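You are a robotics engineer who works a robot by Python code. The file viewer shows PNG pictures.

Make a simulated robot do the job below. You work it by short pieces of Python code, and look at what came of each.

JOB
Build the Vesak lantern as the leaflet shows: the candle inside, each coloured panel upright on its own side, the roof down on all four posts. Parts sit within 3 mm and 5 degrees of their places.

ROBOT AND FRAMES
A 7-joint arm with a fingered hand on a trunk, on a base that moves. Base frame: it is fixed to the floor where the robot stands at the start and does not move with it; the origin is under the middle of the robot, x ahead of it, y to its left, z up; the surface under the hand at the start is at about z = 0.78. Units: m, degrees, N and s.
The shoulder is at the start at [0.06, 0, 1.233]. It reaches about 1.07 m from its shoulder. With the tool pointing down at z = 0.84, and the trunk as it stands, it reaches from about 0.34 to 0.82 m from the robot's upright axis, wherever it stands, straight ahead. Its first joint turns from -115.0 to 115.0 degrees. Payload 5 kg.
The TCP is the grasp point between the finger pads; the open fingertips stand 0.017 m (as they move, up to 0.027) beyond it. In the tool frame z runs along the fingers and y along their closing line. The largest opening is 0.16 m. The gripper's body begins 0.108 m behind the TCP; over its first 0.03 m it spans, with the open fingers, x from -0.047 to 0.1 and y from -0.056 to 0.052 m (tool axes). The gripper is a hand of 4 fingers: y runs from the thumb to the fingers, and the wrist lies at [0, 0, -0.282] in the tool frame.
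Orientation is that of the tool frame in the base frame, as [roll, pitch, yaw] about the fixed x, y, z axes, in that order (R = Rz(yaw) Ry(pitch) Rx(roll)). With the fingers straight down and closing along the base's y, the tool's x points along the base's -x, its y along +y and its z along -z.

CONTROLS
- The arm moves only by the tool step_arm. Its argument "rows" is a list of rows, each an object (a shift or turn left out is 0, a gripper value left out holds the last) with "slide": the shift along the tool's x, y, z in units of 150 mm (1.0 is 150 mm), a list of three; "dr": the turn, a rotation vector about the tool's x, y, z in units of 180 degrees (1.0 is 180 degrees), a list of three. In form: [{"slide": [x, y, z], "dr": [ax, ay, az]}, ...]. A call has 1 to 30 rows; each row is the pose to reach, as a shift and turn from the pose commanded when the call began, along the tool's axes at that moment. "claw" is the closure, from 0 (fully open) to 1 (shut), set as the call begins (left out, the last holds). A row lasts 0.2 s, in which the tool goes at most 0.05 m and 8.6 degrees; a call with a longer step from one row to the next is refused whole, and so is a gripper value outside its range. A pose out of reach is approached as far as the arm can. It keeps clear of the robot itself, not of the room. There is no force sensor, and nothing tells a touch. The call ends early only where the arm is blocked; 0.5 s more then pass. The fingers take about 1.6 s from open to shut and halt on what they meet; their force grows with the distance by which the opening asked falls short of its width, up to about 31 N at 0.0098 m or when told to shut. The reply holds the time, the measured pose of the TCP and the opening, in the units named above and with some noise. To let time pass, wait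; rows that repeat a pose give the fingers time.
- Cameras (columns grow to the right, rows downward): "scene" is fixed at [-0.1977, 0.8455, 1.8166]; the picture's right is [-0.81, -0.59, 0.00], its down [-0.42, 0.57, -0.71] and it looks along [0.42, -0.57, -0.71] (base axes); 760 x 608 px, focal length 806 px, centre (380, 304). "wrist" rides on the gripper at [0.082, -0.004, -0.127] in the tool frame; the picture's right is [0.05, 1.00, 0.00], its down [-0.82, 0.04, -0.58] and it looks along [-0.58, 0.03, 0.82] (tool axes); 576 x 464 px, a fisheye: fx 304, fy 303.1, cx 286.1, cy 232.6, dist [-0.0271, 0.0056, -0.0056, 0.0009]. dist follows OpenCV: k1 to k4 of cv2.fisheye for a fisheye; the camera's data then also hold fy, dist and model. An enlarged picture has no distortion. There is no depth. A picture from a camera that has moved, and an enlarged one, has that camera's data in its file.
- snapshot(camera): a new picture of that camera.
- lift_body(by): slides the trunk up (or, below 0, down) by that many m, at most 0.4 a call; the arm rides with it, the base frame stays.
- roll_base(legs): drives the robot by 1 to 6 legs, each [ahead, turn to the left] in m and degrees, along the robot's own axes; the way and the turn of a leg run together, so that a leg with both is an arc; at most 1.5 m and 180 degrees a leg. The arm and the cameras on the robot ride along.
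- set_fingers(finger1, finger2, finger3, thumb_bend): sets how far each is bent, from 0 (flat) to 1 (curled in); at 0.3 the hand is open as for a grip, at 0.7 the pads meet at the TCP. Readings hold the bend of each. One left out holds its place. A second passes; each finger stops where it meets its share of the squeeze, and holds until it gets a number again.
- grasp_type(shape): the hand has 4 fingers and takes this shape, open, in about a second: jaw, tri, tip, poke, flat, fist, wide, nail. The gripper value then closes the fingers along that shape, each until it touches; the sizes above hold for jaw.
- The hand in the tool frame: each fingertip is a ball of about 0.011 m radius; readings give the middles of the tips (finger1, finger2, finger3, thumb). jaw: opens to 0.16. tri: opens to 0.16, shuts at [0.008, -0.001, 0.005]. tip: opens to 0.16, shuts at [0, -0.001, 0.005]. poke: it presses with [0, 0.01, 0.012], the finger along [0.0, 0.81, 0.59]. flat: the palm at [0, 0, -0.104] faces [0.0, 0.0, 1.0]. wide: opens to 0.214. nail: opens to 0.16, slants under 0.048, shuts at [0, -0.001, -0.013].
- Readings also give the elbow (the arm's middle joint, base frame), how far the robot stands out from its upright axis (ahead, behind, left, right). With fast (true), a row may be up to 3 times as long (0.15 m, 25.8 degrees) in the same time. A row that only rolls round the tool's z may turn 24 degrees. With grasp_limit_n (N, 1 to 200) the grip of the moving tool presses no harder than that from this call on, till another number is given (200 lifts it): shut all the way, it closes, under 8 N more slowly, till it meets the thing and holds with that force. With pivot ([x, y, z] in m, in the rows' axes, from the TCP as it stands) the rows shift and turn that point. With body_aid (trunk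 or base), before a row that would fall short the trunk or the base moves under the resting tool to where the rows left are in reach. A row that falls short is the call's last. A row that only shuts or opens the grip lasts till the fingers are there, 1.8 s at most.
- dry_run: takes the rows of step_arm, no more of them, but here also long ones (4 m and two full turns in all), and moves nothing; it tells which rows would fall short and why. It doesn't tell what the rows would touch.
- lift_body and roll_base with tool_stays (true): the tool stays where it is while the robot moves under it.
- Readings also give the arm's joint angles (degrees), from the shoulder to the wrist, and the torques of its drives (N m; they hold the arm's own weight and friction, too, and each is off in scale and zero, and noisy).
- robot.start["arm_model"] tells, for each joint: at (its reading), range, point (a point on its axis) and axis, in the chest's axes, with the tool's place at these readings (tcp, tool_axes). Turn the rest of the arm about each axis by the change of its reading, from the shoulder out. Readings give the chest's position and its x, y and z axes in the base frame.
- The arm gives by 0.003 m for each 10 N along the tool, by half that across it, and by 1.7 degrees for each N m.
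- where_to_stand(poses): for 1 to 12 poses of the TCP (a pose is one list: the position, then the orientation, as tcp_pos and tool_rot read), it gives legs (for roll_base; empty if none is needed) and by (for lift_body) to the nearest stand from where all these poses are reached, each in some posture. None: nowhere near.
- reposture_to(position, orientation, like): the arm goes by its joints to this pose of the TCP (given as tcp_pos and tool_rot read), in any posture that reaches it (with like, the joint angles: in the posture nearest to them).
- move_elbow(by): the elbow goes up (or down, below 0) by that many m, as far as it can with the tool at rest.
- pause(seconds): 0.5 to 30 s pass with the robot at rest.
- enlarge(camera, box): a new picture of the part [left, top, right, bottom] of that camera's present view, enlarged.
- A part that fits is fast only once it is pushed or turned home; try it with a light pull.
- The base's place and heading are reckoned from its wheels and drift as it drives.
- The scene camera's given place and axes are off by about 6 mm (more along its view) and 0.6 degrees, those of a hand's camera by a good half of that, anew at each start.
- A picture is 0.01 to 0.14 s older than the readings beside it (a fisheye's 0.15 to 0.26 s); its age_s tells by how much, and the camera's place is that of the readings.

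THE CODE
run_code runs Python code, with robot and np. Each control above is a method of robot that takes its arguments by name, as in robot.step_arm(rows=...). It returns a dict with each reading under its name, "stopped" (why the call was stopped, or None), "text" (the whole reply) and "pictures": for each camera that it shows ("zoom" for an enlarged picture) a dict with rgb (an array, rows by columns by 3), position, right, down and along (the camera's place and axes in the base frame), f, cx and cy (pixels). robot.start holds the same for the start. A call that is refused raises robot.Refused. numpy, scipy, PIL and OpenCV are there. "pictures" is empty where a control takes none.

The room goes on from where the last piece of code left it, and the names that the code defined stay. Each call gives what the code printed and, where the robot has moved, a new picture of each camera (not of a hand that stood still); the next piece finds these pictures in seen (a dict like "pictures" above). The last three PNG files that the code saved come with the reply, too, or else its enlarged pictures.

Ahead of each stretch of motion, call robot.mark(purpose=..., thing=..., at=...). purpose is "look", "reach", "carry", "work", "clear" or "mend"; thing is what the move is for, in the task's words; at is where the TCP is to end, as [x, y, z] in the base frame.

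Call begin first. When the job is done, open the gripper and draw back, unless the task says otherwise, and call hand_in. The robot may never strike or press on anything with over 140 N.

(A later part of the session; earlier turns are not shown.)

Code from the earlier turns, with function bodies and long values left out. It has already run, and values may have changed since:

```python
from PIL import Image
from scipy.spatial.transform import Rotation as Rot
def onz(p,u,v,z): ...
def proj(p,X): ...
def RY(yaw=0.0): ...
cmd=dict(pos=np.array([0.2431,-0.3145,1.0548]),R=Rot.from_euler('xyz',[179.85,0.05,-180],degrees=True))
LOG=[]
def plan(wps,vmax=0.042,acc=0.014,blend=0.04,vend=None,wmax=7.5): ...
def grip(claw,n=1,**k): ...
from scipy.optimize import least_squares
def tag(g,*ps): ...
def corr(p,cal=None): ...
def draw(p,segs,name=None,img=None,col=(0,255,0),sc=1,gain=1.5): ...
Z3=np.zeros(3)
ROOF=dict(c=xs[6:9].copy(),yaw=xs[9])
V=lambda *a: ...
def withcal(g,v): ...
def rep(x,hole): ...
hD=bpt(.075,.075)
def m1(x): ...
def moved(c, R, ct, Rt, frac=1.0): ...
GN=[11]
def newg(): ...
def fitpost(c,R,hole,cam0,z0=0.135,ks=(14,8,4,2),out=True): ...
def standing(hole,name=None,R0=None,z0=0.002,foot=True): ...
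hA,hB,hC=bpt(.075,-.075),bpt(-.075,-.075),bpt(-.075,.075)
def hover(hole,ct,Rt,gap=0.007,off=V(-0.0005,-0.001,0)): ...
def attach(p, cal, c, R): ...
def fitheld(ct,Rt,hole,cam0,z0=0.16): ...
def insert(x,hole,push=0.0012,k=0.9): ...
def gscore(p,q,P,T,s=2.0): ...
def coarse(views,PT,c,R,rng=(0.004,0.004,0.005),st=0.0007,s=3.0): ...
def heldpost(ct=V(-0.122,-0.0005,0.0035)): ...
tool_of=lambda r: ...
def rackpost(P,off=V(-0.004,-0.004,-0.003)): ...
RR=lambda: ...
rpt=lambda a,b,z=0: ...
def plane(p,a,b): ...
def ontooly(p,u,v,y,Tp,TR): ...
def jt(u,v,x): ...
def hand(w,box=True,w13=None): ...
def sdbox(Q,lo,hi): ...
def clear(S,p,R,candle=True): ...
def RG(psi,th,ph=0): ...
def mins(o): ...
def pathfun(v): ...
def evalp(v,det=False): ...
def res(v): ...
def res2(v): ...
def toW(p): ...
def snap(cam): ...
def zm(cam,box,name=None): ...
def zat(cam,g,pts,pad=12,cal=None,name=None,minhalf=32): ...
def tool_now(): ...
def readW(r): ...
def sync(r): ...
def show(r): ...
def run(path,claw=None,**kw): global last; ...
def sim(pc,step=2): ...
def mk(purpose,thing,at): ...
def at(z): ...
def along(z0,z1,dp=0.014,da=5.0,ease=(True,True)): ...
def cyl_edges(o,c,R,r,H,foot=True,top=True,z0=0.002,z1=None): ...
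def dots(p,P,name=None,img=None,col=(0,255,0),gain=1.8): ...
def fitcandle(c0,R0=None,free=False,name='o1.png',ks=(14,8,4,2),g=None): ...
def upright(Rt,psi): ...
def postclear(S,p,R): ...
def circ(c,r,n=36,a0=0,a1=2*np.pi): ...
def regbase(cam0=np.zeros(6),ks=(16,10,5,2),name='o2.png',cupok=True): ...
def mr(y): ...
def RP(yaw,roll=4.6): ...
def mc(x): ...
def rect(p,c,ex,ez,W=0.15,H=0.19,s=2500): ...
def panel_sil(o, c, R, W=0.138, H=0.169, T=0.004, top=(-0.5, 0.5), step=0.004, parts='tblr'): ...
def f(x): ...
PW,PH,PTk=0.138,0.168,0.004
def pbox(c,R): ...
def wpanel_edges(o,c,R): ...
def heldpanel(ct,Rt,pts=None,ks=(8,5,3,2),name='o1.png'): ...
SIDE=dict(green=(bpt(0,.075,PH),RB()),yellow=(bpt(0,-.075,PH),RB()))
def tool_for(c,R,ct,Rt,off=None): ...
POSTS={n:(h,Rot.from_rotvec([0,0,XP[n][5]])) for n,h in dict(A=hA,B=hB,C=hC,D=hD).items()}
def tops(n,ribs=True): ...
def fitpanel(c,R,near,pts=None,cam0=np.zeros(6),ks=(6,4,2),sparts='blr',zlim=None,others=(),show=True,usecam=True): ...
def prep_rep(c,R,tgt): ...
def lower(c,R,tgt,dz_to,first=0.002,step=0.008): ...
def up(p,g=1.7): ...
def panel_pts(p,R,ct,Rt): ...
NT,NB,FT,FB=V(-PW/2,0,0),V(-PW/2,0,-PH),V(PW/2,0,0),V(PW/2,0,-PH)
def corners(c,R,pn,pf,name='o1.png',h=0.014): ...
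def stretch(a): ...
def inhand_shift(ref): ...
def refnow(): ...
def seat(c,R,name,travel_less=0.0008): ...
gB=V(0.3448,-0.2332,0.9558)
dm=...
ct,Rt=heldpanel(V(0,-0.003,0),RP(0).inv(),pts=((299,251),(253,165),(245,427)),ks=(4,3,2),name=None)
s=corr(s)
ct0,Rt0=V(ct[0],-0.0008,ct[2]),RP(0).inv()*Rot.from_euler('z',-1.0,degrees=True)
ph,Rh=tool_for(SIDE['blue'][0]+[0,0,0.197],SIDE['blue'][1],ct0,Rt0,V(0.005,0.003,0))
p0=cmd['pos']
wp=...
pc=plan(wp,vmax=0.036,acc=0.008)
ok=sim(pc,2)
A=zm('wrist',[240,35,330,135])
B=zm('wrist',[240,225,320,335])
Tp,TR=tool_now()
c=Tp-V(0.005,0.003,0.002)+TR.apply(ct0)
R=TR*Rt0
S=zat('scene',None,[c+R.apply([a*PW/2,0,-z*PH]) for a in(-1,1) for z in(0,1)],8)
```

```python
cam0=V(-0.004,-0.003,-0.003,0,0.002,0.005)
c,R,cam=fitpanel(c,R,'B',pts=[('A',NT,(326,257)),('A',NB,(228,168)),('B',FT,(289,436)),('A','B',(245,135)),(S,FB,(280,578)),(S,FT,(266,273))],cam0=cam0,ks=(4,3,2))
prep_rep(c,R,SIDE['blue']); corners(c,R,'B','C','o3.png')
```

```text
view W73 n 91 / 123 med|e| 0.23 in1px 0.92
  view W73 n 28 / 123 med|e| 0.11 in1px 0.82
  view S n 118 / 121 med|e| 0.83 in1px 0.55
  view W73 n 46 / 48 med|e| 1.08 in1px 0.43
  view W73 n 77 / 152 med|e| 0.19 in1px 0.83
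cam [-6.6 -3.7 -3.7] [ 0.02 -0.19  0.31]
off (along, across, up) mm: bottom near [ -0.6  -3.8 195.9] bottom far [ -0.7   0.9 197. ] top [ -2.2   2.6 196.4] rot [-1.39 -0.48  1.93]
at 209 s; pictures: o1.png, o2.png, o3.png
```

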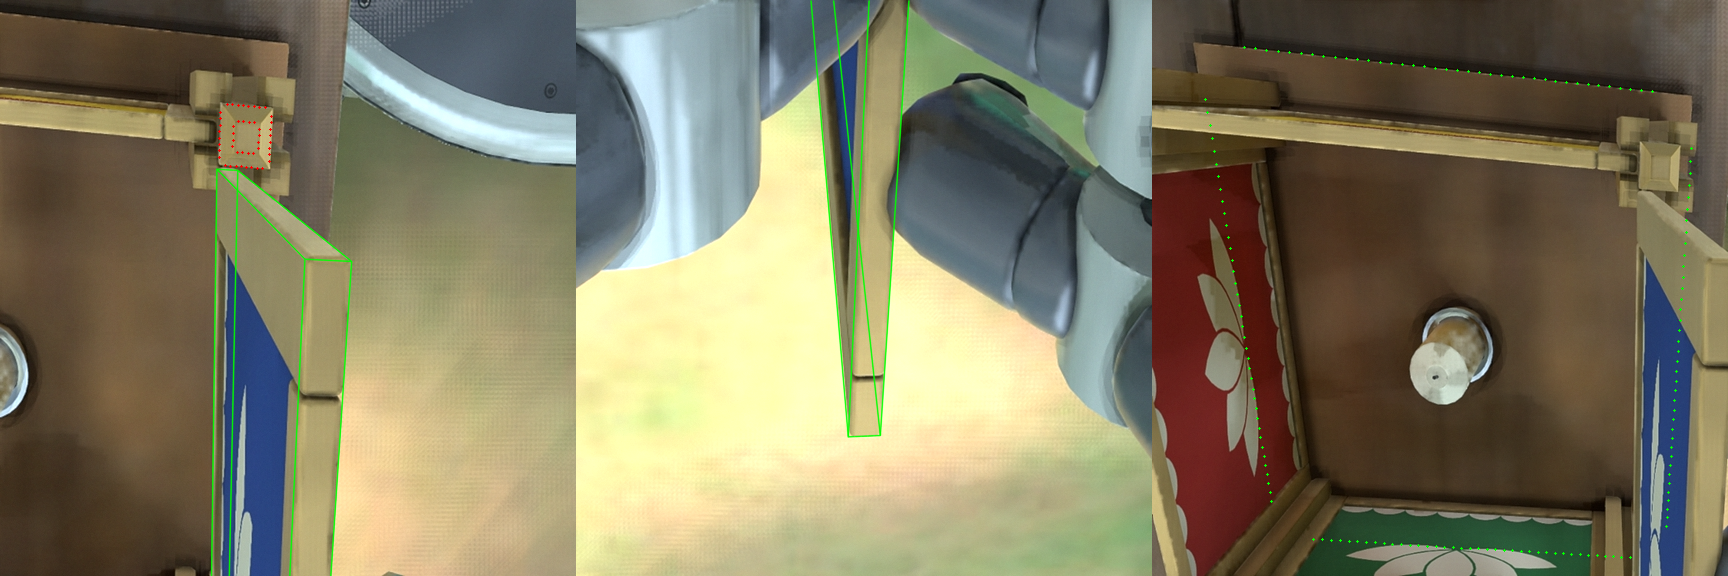

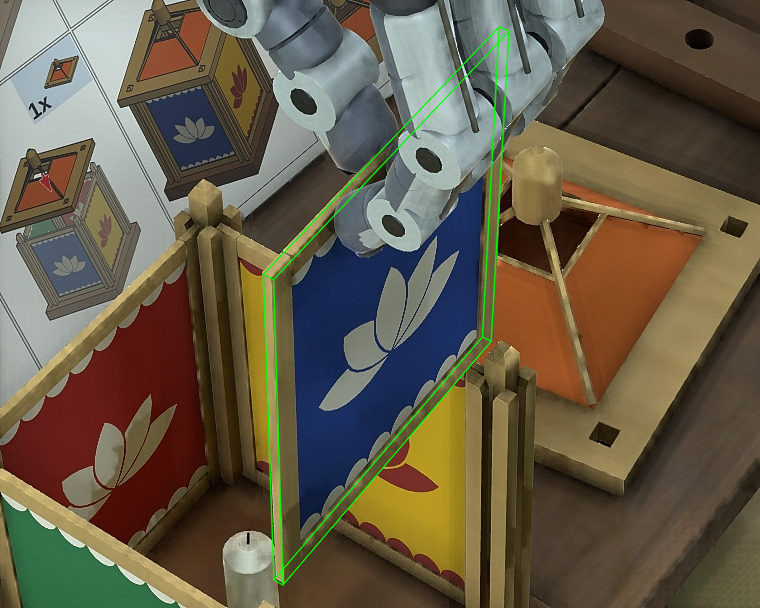

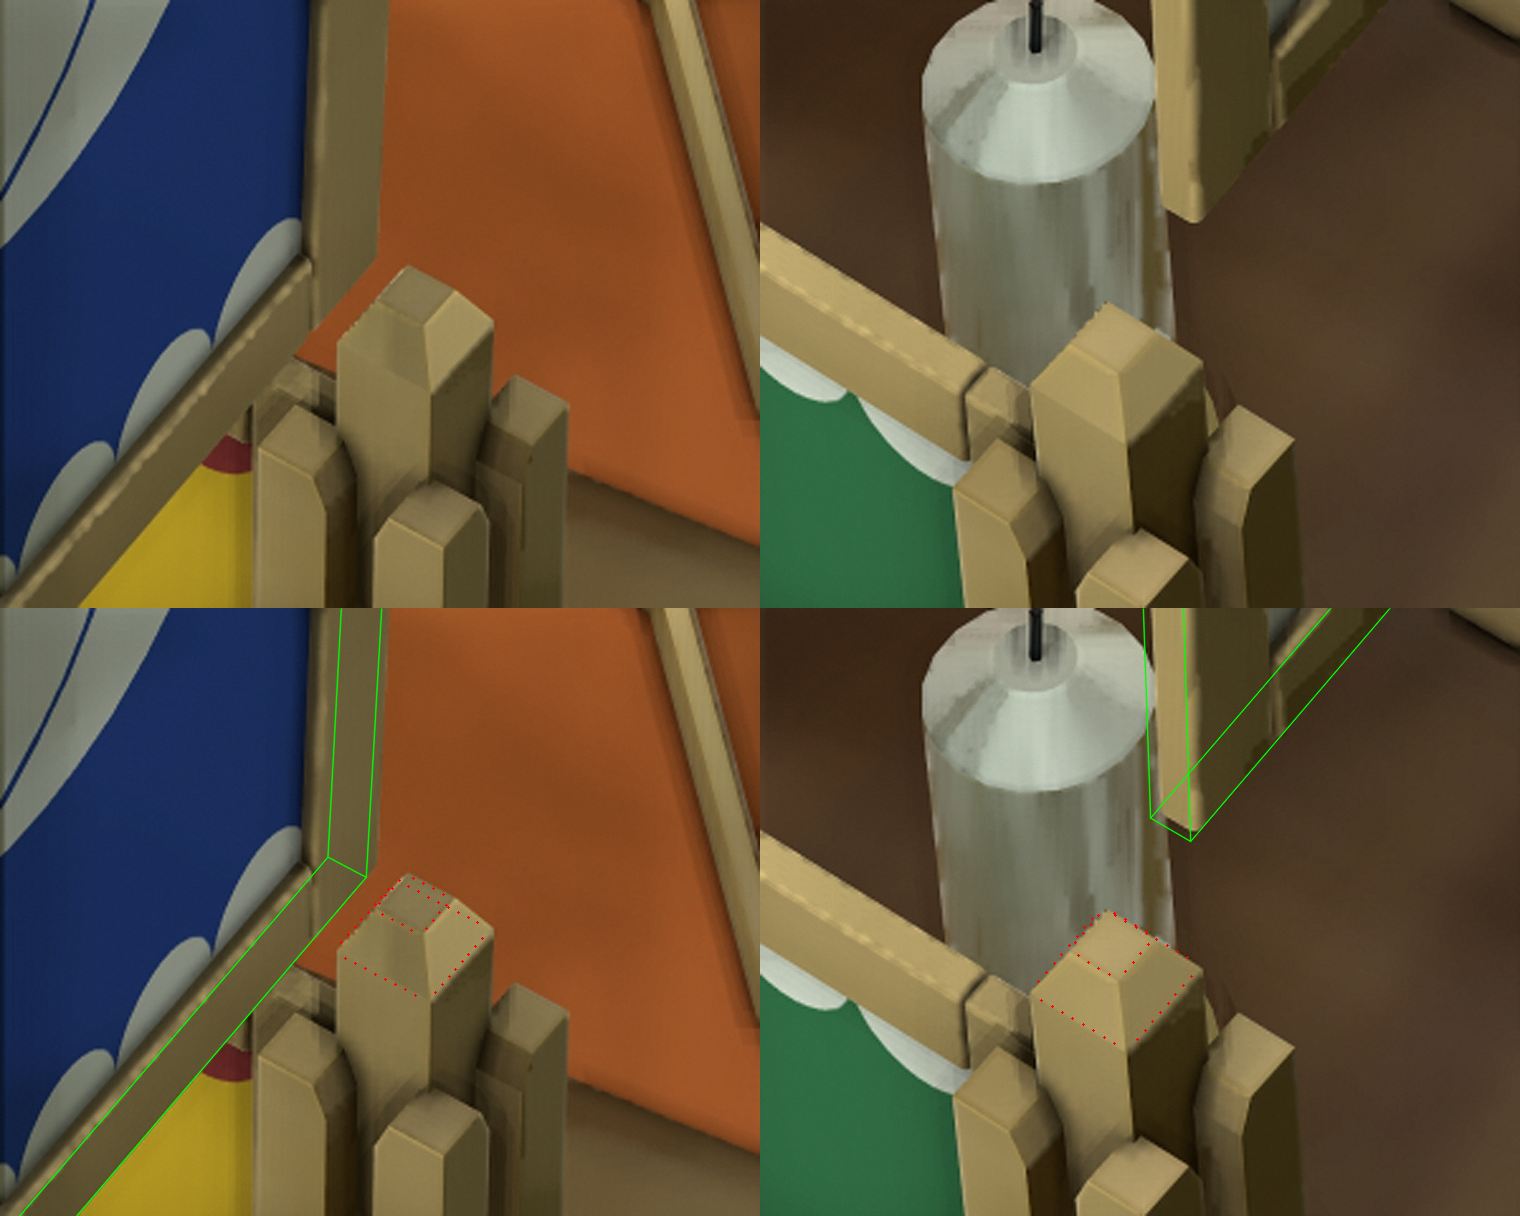

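```python
g='W%d'%GN[0]
ZA=zat('wrist',g,[POSTS['A'][0]+[0,0,.183]],10,minhalf=24); ZD=zat('wrist',g,[POSTS['D'][0]+[0,0,.183]],10,minhalf=24); ZB=zat('wrist',g,[POSTS['B'][0]+[0,0,.183]],10,minhalf=24)
Image.fromarray(np.vstack([np.hstack([up(z,1.5) for z in(ZA,ZD,ZB)]),np.hstack([dots(z,tops(n)[0],col=(255,0,0),gain=1.5) for z,n in((ZA,'A'),(ZD,'D'),(ZB,'B'))])])).save('o1.png')
```

```text
at 209 s; pictures: o1.png
```

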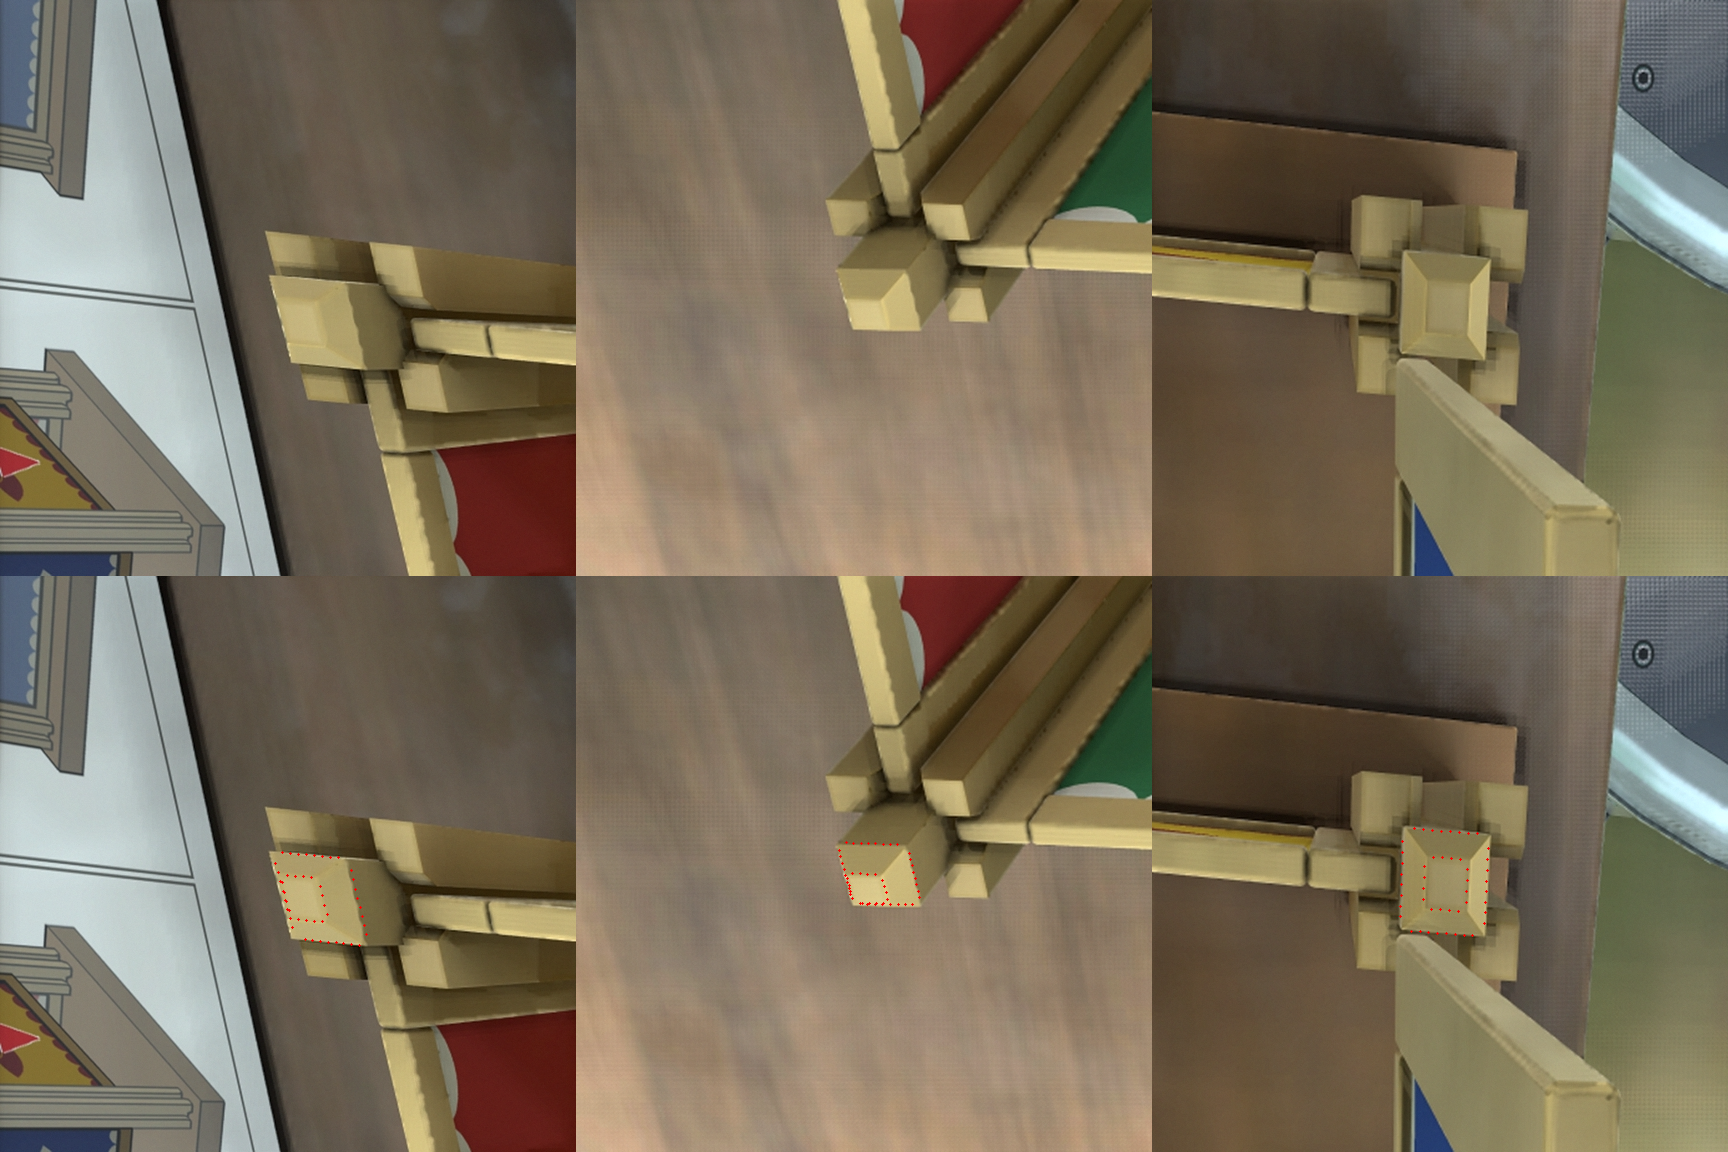

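```python
Rs=SIDE['blue'][1]
c=c+Rs.apply([-0.0006,0.0003,0.001])
pc=lower(c,R,SIDE['blue'],0.1755,first=0.003,step=0.0065); pc=[(pc[0][0]+[0,0,0.002],pc[0][1])]+pc
run(pc)
c=SIDE['blue'][0]+[0,0,0.1755]; R=Rs
c,R,cam=fitpanel(c,R,'B',cam0=cam,ks=(8,5,3,2))
prep_rep(c,R,SIDE['blue']); corners(c,R,'B','C','o3.png')
```

```text
t 210.4 tcpW [0.1922 0.3578 1.1459] -cmd mm [0.6 0.  1.9] deg [0.18 0.01 0.2 ] w 0.0 q [3.9, 10.4, 69.7, 120.8, -24.1, 68.7, -131.1]
  view W74 n 34 / 123 med|e| 0.34 in1px 0.76
  view W74 n 5 / 123 med|e| 0.56 in1px 0.8
  view S n 109 / 121 med|e| 0.23 in1px 0.92
  view W74 n 27 / 48 med|e| 0.55 in1px 0.7
  view W74 n 66 / 152 med|e| 0.15 in1px 0.83
cam [-4.2 -2.8 -2.1] [-0.05  0.19  0.34]
off (along, across, up) mm: bottom near [  0.5  -0.4 176.7] bottom far [  0.4  -0.3 176.3] top [  1.   -1.4 176.5] rot [0.37 0.18 0.02]
at 210 s; pictures: scene, wrist, o1.png, o2.png, o3.png
```

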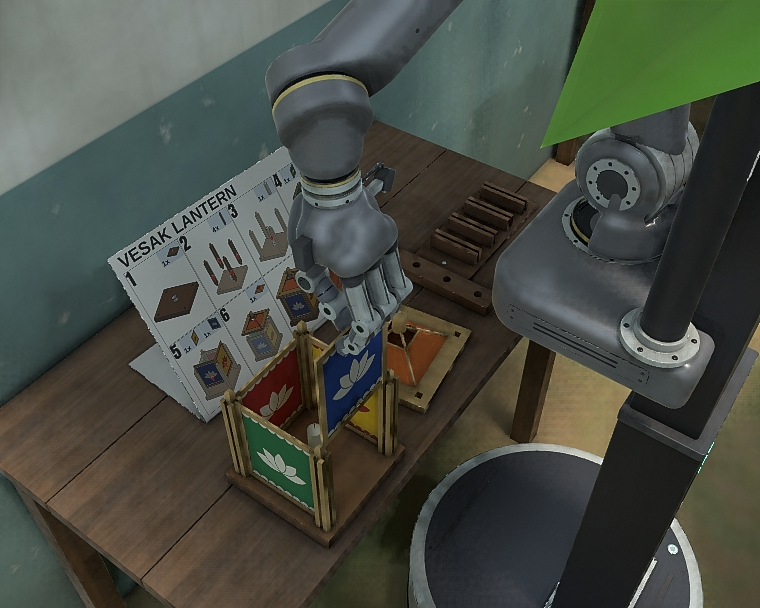

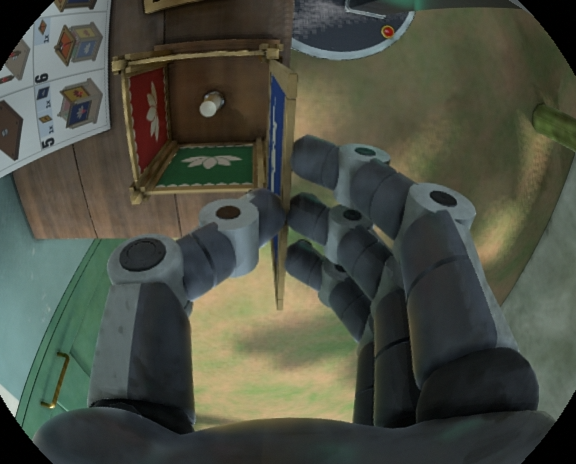

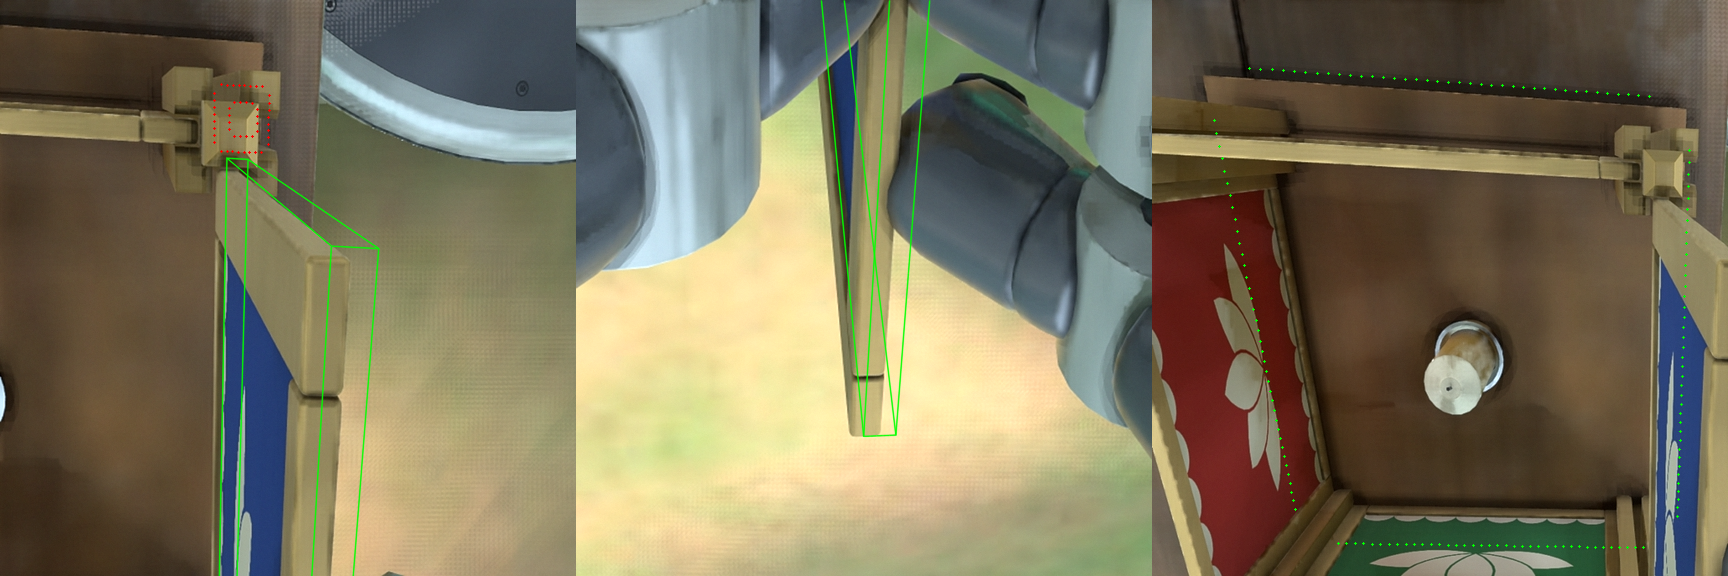

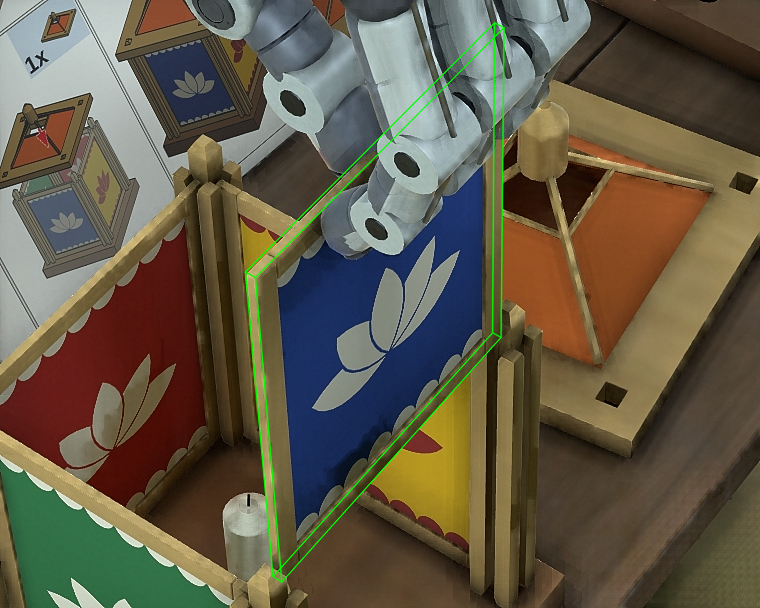

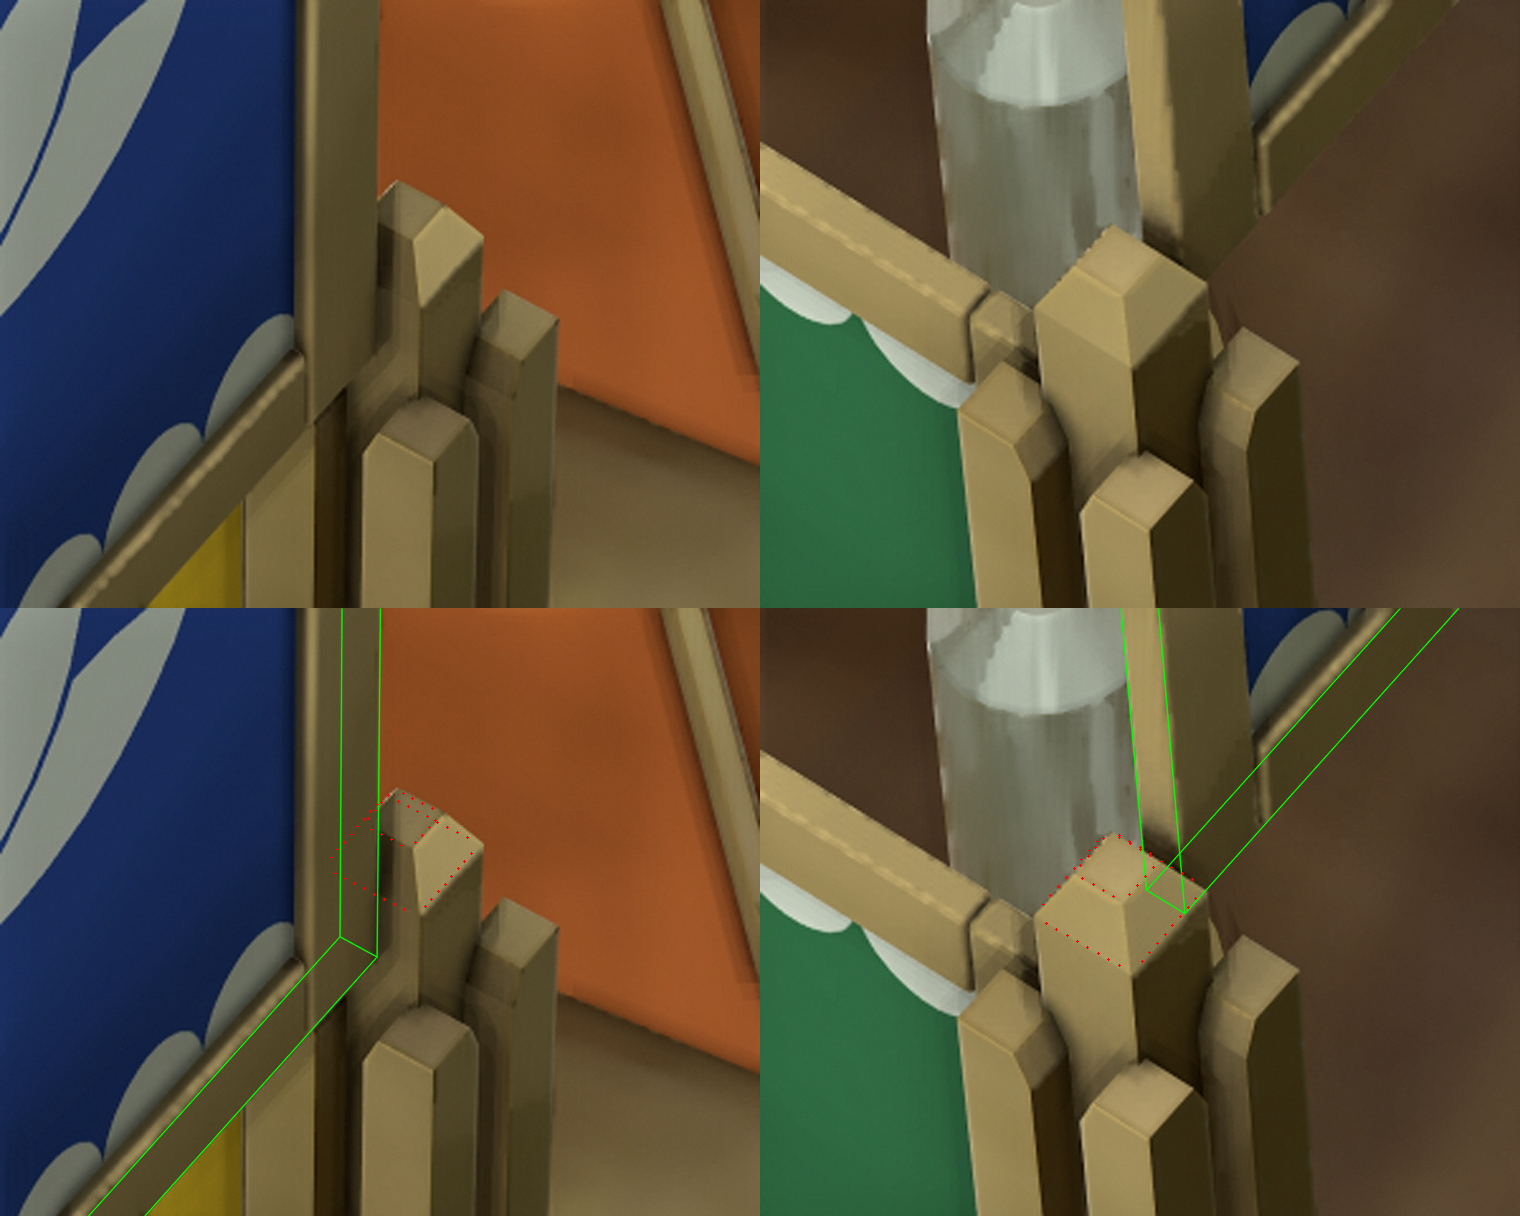

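```python
c,R,cam=fitpanel(c,R,'B',pts=[('A',NT,(326,257)),('A',NB,(227,169)),('B',FT,(289,436)),('A','B',(231,134))],cam0=V(-0.005,-0.003,-0.003,0,0.001,0.005),ks=(4,3,2))
prep_rep(c,R,SIDE['blue'])
```

```text
view W75 n 91 / 123 med|e| 0.22 in1px 0.95
  view W75 n 27 / 123 med|e| 0.1 in1px 0.81
  view S n 107 / 121 med|e| 0.18 in1px 0.93
  view W75 n 46 / 48 med|e| 0.25 in1px 0.87
  view W75 n 84 / 152 med|e| 0.45 in1px 0.79
cam [-5.5 -4.4 -1. ] [-0.22  0.29  0.21]
off (along, across, up) mm: bottom near [  0.   -0.5 176.1] bottom far [  0.   -0.6 176. ] top [  0.2  -2.  176. ] rot [ 0.49  0.05 -0.04]
at 210 s; pictures: o1.png, o2.png
```

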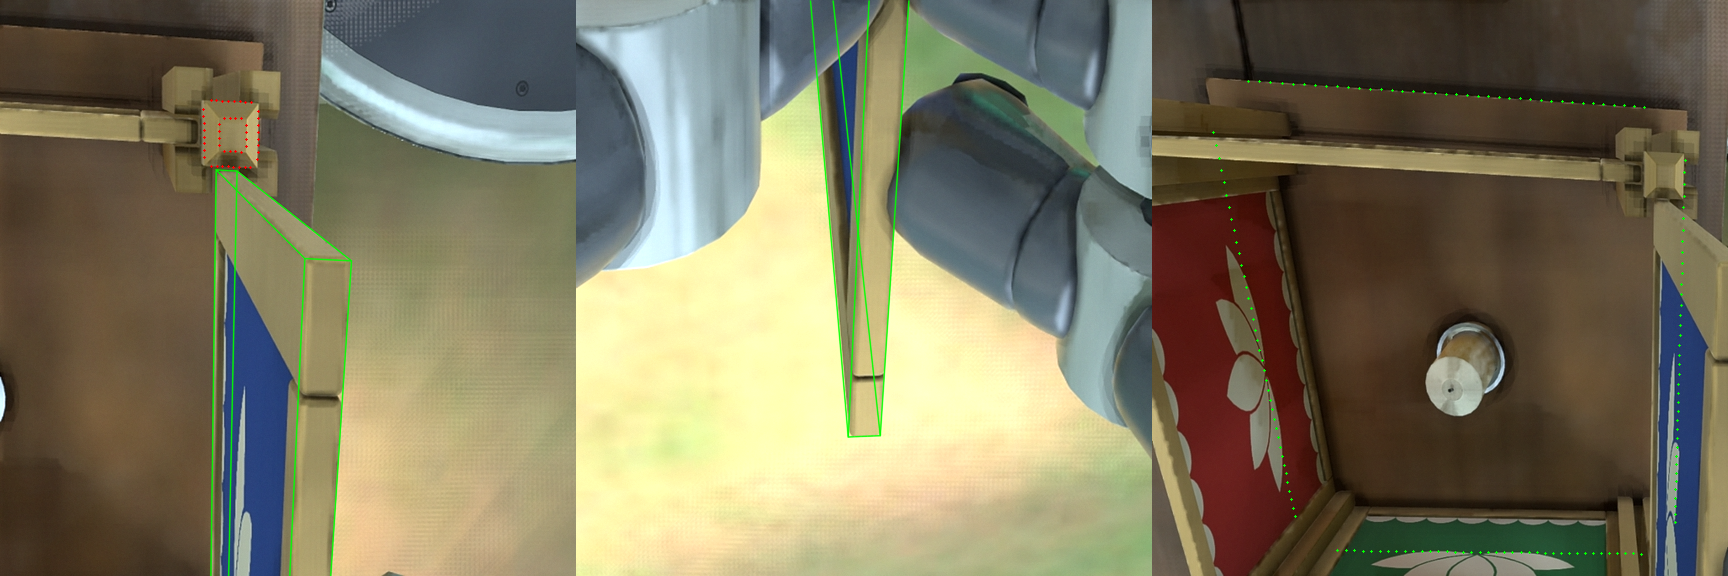

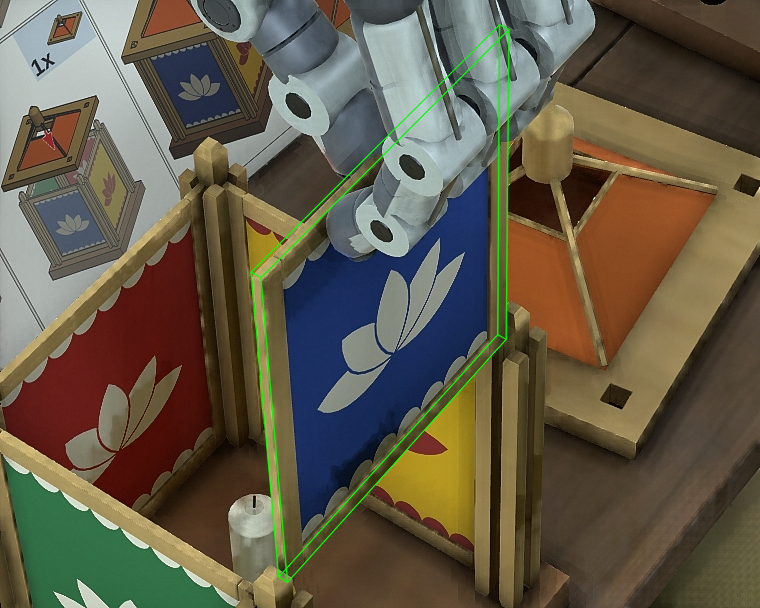

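```python
c=c+Rs.apply([0,0.0002,0])
pcs=plan([(cmd['pos']+[0,0,-0.176],cmd['R'])],vmax=0.02)
if sim(pcs,3): seat(c,R,'blue',0.0003)
```

```text
[0.192 0.358 1.138] [   3.   11.   69.  121.  -25.   68. -130.] 0.0001 elbow [0.11 0.03 1.61] wrist [0.22 0.36 1.42]
[0.192 0.358 1.084] [  -4.   19.   63.  125.  -31.   59. -120.] 0.0 elbow [0.15 0.05 1.59] wrist [0.22 0.36 1.36]
[0.192 0.358 1.028] [ -11.   25.   56.  127.  -36.   51. -111.] 0.0 elbow [0.19 0.07 1.57] wrist [0.22 0.36 1.31]
[0.192 0.358 0.974] [ -18.   32.   49.  128.  -42.   44. -103.] 0.0 elbow [0.22 0.1  1.55] wrist [0.22 0.36 1.25]
[0.192 0.358 0.968] [ -18.   32.   48.  128.  -43.   43. -102.] 0.0001 elbow [0.22 0.1  1.55] wrist [0.22 0.36 1.25]
11 every row is in reach
t 211.9 tcpW [0.1895 0.3575 1.1231] -cmd mm [-0.3 -0.1  2.1] deg [0.33 0.   0.07] w 0.0 q [0.9, 13.1, 67.8, 122.9, -26.2, 64.3, -126.5]
shift in the pinch (px) [(0, 0, 1.0), (0, 0, 1.0)]
t 214.6 tcpW [0.1902 0.358  0.9721] -cmd mm [0.3 0.4 3.8] deg [0.33 0.   0.07] w 0.0 q [-18.6, 31.8, 48.2, 128.6, -42.9, 42.1, -101.8]
shift in the pinch (px) [(52, -39, 0.79), (46, -60, 0.9)]
at 215 s; pictures: scene, wrist, o1.png, o2.png
```

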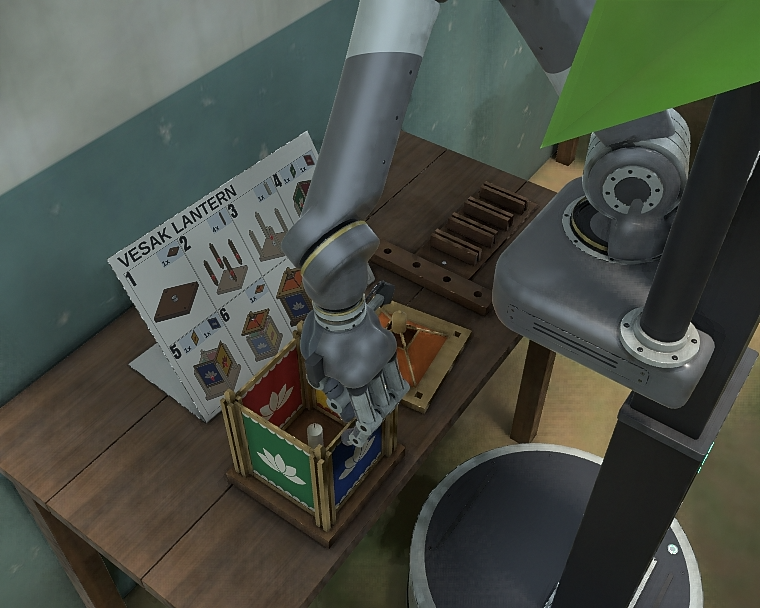

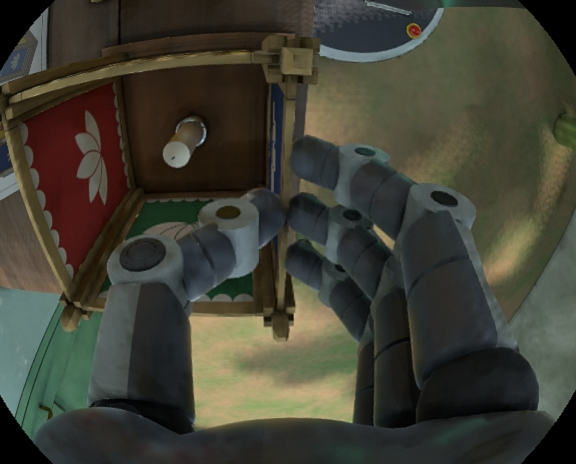

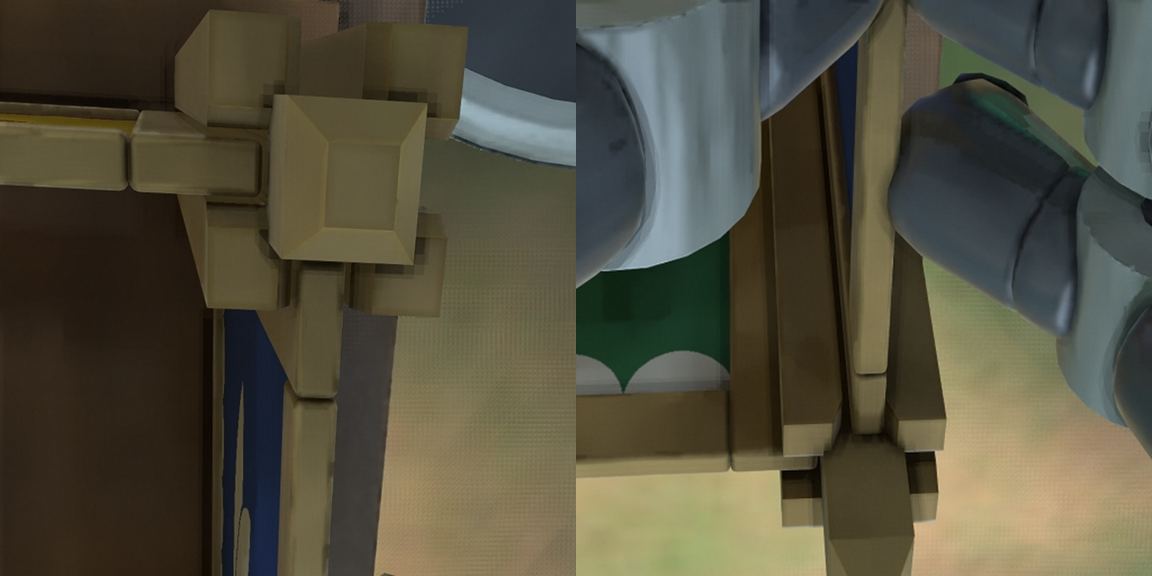

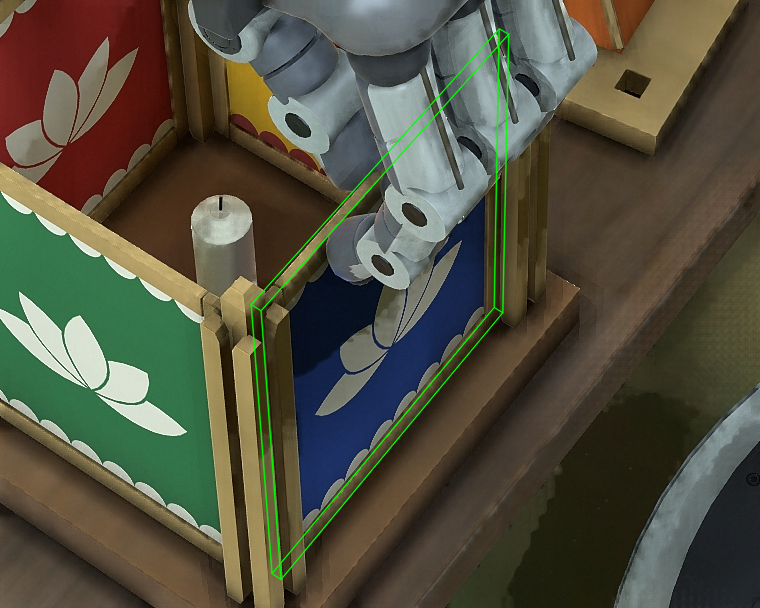

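```python
print(ROOF)
z=zat('scene',None,[rpt(0,0,0.03),rpt(0,0,0.10)],8); Image.fromarray(up(z,1.5)).save('o1.png')
print(robot.start['arm_model'] if False else [ (j['range']) for j in robot.start['arm_model']['joints']] if 'joints' in robot.start['arm_model'] else robot.start['arm_model'])
for p,R_,r in LOG:
    if 0.015<r['gripper_width']<0.026: print(round(r['time_s'],1),r['shape'],r['gripper_width'],r['fingertips'])
def RK(yaw,lean=0.,roll=2.7): return Rot.from_euler('z',yaw,degrees=True)*RY(0)*Rot.from_euler('x',-roll,degrees=True)*Rot.from_euler('y',lean,degrees=True)
for lean in(0,10):
    Rk=RK(53.1,lean); gK=V(0.297,0.096,0.865); print('lean',lean,'wrist',gK+Rk.apply([0,0,-.282]))
    wp=[(V(cmd['pos'][0],cmd['pos'][1],1.06),cmd['R']),(V(0.31,0.13,1.04),Rk),(gK+[0,0,0.07],Rk),(gK,Rk)]
    pc=plan(wp,vend=(0.008,0.02)); sim(pc,2)
```

```text
{'c': array([0.2928, 0.0939, 0.7942]), 'yaw': np.float64(0.14212600352007815)}
{'at': [42.07, 19.55, 0.3, 115.73, -13.78, 52.09, -145.51], 'range': [[-112.0, 112.0], [-18.0, 155.0], [-147.0, 147.0], [2.0, 147.0], [-164.0, 164.0], [-164.0, 164.0], [-172.0, 172.0]], 'point': [[0.06, 0.0001, -0.1029], [0.06, 0.0001, -0.0029], [0.0888, -0.026, 0.1064], [0.1838, -0.1115, 0.3484], [0.2709, -0.1891, 0.2868], [0.4113, -0.3142, 0.0969], [0.4114, -0.3142, 0.0269]], 'axis': [[0.0, 0.0, -1.0], [0.6701, 0.7423, 0.0], [0.2484, -0.2242, 0.9424], [0.6664, 0.7456, 0.0017], [0.5254, -0.468, -0.7106], [0.7142, 0.4908, -0.499], [0.0012, 0.0006, -1.0]], 'slides': [False, False, False, False, False, False, False], 'tcp': [0.4116, -0.3141, -0.1848], 'tool_axes': [[-1.0, -0.0001, -0.0012], [-0.0001, 1.0, 0.0006], [0.0012, 0.0006, -1.0]]}
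8.3 tip 0.0163 [[0.0299, 0.1253, -0.0152], [-0.0007, 0.0174, 0.0063], [-0.03, 0.1256, -0.0142], [-0.0004, -0.0219, 0.0038]]
29.6 jaw 0.0168 [[0.0293, 0.0182, 0.0062], [0.0, 0.0178, 0.0061], [-0.0306, 0.0179, 0.0062], [0.0001, -0.0212, 0.0034]]
30.5 jaw 0.0162 [[0.0299, 0.0173, 0.0064], [-0.0001, 0.0177, 0.0054], [-0.0299, 0.018, 0.0059], [0.0003, -0.0217, 0.0038]]
36.9 jaw 0.0161 [[0.0299, 0.0173, 0.0064], [-0.0001, 0.0177, 0.0054], [-0.0299, 0.018, 0.0059], [0.0003, -0.0217, 0.0038]]
38.0 jaw 0.0161 [[0.0299, 0.0173, 0.0064], [-0.0001, 0.0177, 0.0054], [-0.0299, 0.018, 0.0059], [0.0003, -0.0217, 0.0038]]
39.6 jaw 0.0161 [[0.0299, 0.0173, 0.0064], [-0.0001, 0.0177, 0.0054], [-0.0299, 0.018, 0.0059], [0.0003, -0.0217, 0.0038]]
79.2 jaw 0.0163 [[0.0298, 0.0174, 0.0064], [-0.0004, 0.0181, 0.0057], [-0.0304, 0.0179, 0.0064], [0.0008, -0.0203, 0.0041]]
83.3 jaw 0.0157 [[0.0298, 0.0174, 0.0064], [-0.0004, 0.0181, 0.0057], [-0.0304, 0.0179, 0.0064], [0.0002, -0.0194, 0.0045]]
85.2 jaw 0.0156 [[0.0298, 0.0174, 0.0064], [-0.0004, 0.0181, 0.0057], [-0.0304, 0.0179, 0.0064], [0.0002, -0.0194, 0.0045]]
142.4 jaw 0.0251 [[0.0298, 0.0226, 0.0067], [0.0001, 0.0227, 0.0054], [-0.0303, 0.0215, 0.0058], [-0.0001, -0.0248, 0.0035]]
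lean 0 wrist [0.3076 0.088  1.1467]
[0.19  0.358 0.976] [ -18.   31.   49.  128.  -42.   43. -103.] 0.0001 elbow [0.22 0.1  1.55] wrist [0.22 0.36 1.26]
[0.19  0.357 1.031] [ -11.   25.   57.  127.  -36.   51. -111.] 0.0 elbow [0.19 0.07 1.58] wrist [0.22 0.36 1.31]
[0.222 0.297 1.055] [   5.   15.   62.  133.  -26.   51. -118.] 0.0 elbow [0.14 0.03 1.6 ] wrist [0.24 0.3  1.34]
[0.26  0.224 1.048] [  19.    9.   61.  138.  -19.   47. -123.] 0.0 elbow [0.1  0.01 1.61] wrist [0.28 0.22 1.33]
[0.298 0.151 1.04 ] [  28.    7.   56.  140.  -16.   44. -127.] 0.0 elbow [ 0.09 -0.    1.62] wrist [0.31 0.14 1.32]
[0.302 0.109 0.975] [  24.   17.   45.  144.  -30.   31. -111.] 0.0001 elbow [ 0.16 -0.03  1.59] wrist [0.31 0.1  1.26]
[0.297 0.096 0.904] [  8.  28.  26. 145. -46.  17. -92.] 0.0 elbow [ 0.23 -0.01  1.56] wrist [0.31 0.09 1.19]
[0.297 0.096 0.879] [  1.  32.  18. 144. -50.  12. -85.] 0.0 elbow [0.25 0.01 1.54] wrist [0.31 0.09 1.16]
[0.297 0.096 0.865] [ -3.  34.  14. 144. -51.   8. -82.] 0.0 elbow [0.26 0.02 1.53] wrist [0.31 0.09 1.15]
[0.297 0.096 0.865] [ -3.  34.  14. 144. -51.   8. -82.] 0.0 elbow [0.26 0.02 1.53] wrist [0.31 0.09 1.15]
17 every row is in reach
lean 10 wrist [0.3369 0.1273 1.1424]
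[0.19  0.358 0.976] [ -18.   31.   49.  128.  -42.   43. -103.] 0.0001 elbow [0.22 0.1  1.55] wrist [0.22 0.36 1.26]
[0.19  0.357 1.031] [ -11.   25.   57.  127.  -36.   51. -111.] 0.0 elbow [0.19 0.07 1.58] wrist [0.22 0.36 1.31]
[0.222 0.297 1.055] [   2.   17.   60.  130.  -29.   55. -117.] 0.0 elbow [0.15 0.03 1.6 ] wrist [0.25 0.31 1.33]
[0.26  0.224 1.048] [  11.   14.   56.  134.  -28.   55. -119.] 0.0 elbow [0.13 0.01 1.6 ] wrist [0.29 0.24 1.33]
[0.298 0.151 1.04 ] [  17.   13.   49.  134.  -30.   56. -118.] 0.0 elbow [ 0.13 -0.    1.6 ] wrist [0.34 0.18 1.32]
[0.302 0.109 0.975] [  14.   22.   41.  138.  -39.   45. -107.] 0.0 elbow [ 0.19 -0.02  1.58] wrist [0.34 0.14 1.25]
[0.297 0.096 0.905] [  7.  32.  30. 139. -50.  34. -93.] 0.0 elbow [ 0.25 -0.01  1.54] wrist [0.34 0.13 1.18]
[0.297 0.096 0.879] [  3.  36.  26. 138. -53.  31. -88.] 0.0002 elbow [0.27 0.   1.52] wrist [0.34 0.13 1.16]
[0.297 0.096 0.865] [  1.  38.  24. 137. -55.  29. -85.] 0.0001 elbow [0.28 0.01 1.52] wrist [0.34 0.13 1.14]
[0.297 0.096 0.865] [  1.  38.  24. 137. -55.  29. -85.] 0.0001 elbow [0.28 0.01 1.52] wrist [0.34 0.13 1.14]
17 every row is in reach
at 215 s; pictures: scene, wrist, o1.png
```

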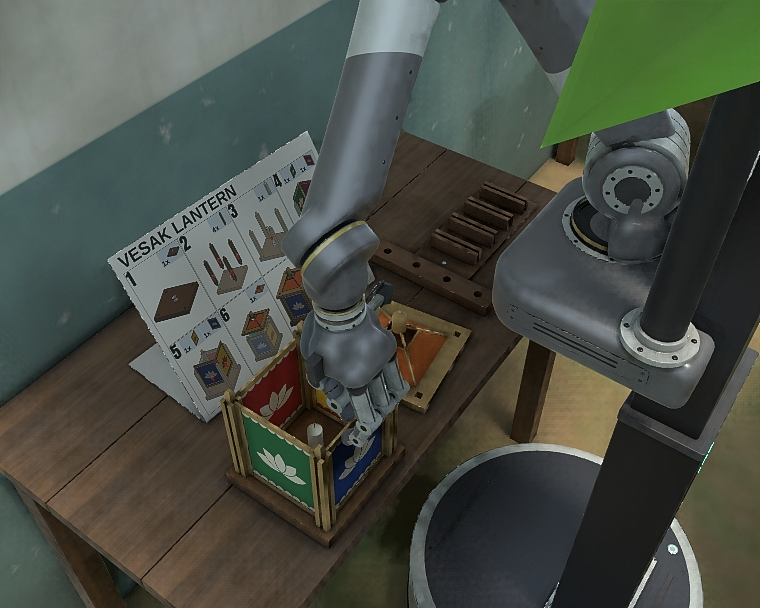

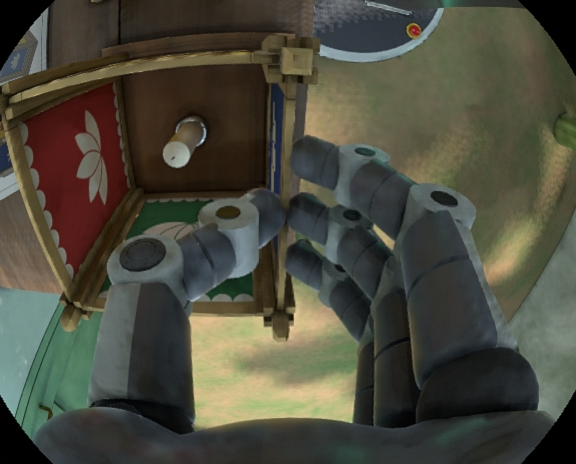

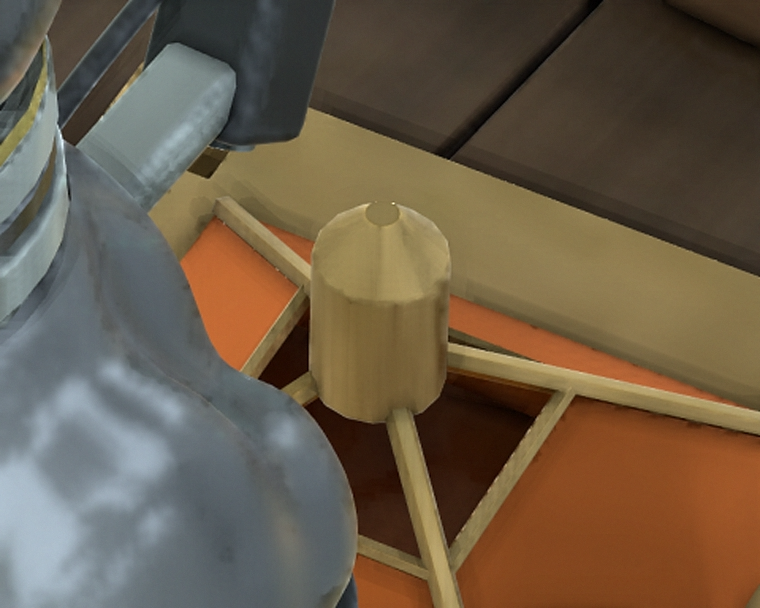

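```python
q=corr(z)
def zaxis(q,uv,xy,off=Z3):
    f=lambda t:proj(q,np.r_[xy,t[0]]+off)[0]-uv
    s=least_squares(f,[0.86],x_scale=0.001); return round(s.x[0],4),s.fun.round(1)
dirc=q['position']-ROOF['c']; dirc[2]=0; dirc/=np.linalg.norm(dirc)
print('tip',zaxis(q,(382,213),ROOF['c'][:2]),'shoulder front',zaxis(q,(379,303),ROOF['c'][:2],dirc*0.012),'bottom front',zaxis(q,(376,424),ROOF['c'][:2],dirc*0.012))
print('dia',(451-311)/q['f']*((np.r_[ROOF['c'][:2],0.87]-q['position'])@q['along']))
print('rib end',onz(q,574,392,0.83),onz(q,219,203,0.797))
```

```text
tip (np.float64(0.8824), array([1.4, 0. ])) shoulder front (np.float64(0.8728), array([1.2, 0. ])) bottom front (np.float64(0.8422), array([-0., -0.]))
dia 0.024020864711921018
rib end [0.2686 0.0678 0.83  ] [0.3644 0.0412 0.797 ]
at 215 s; pictures: none, as the robot has not moved
```

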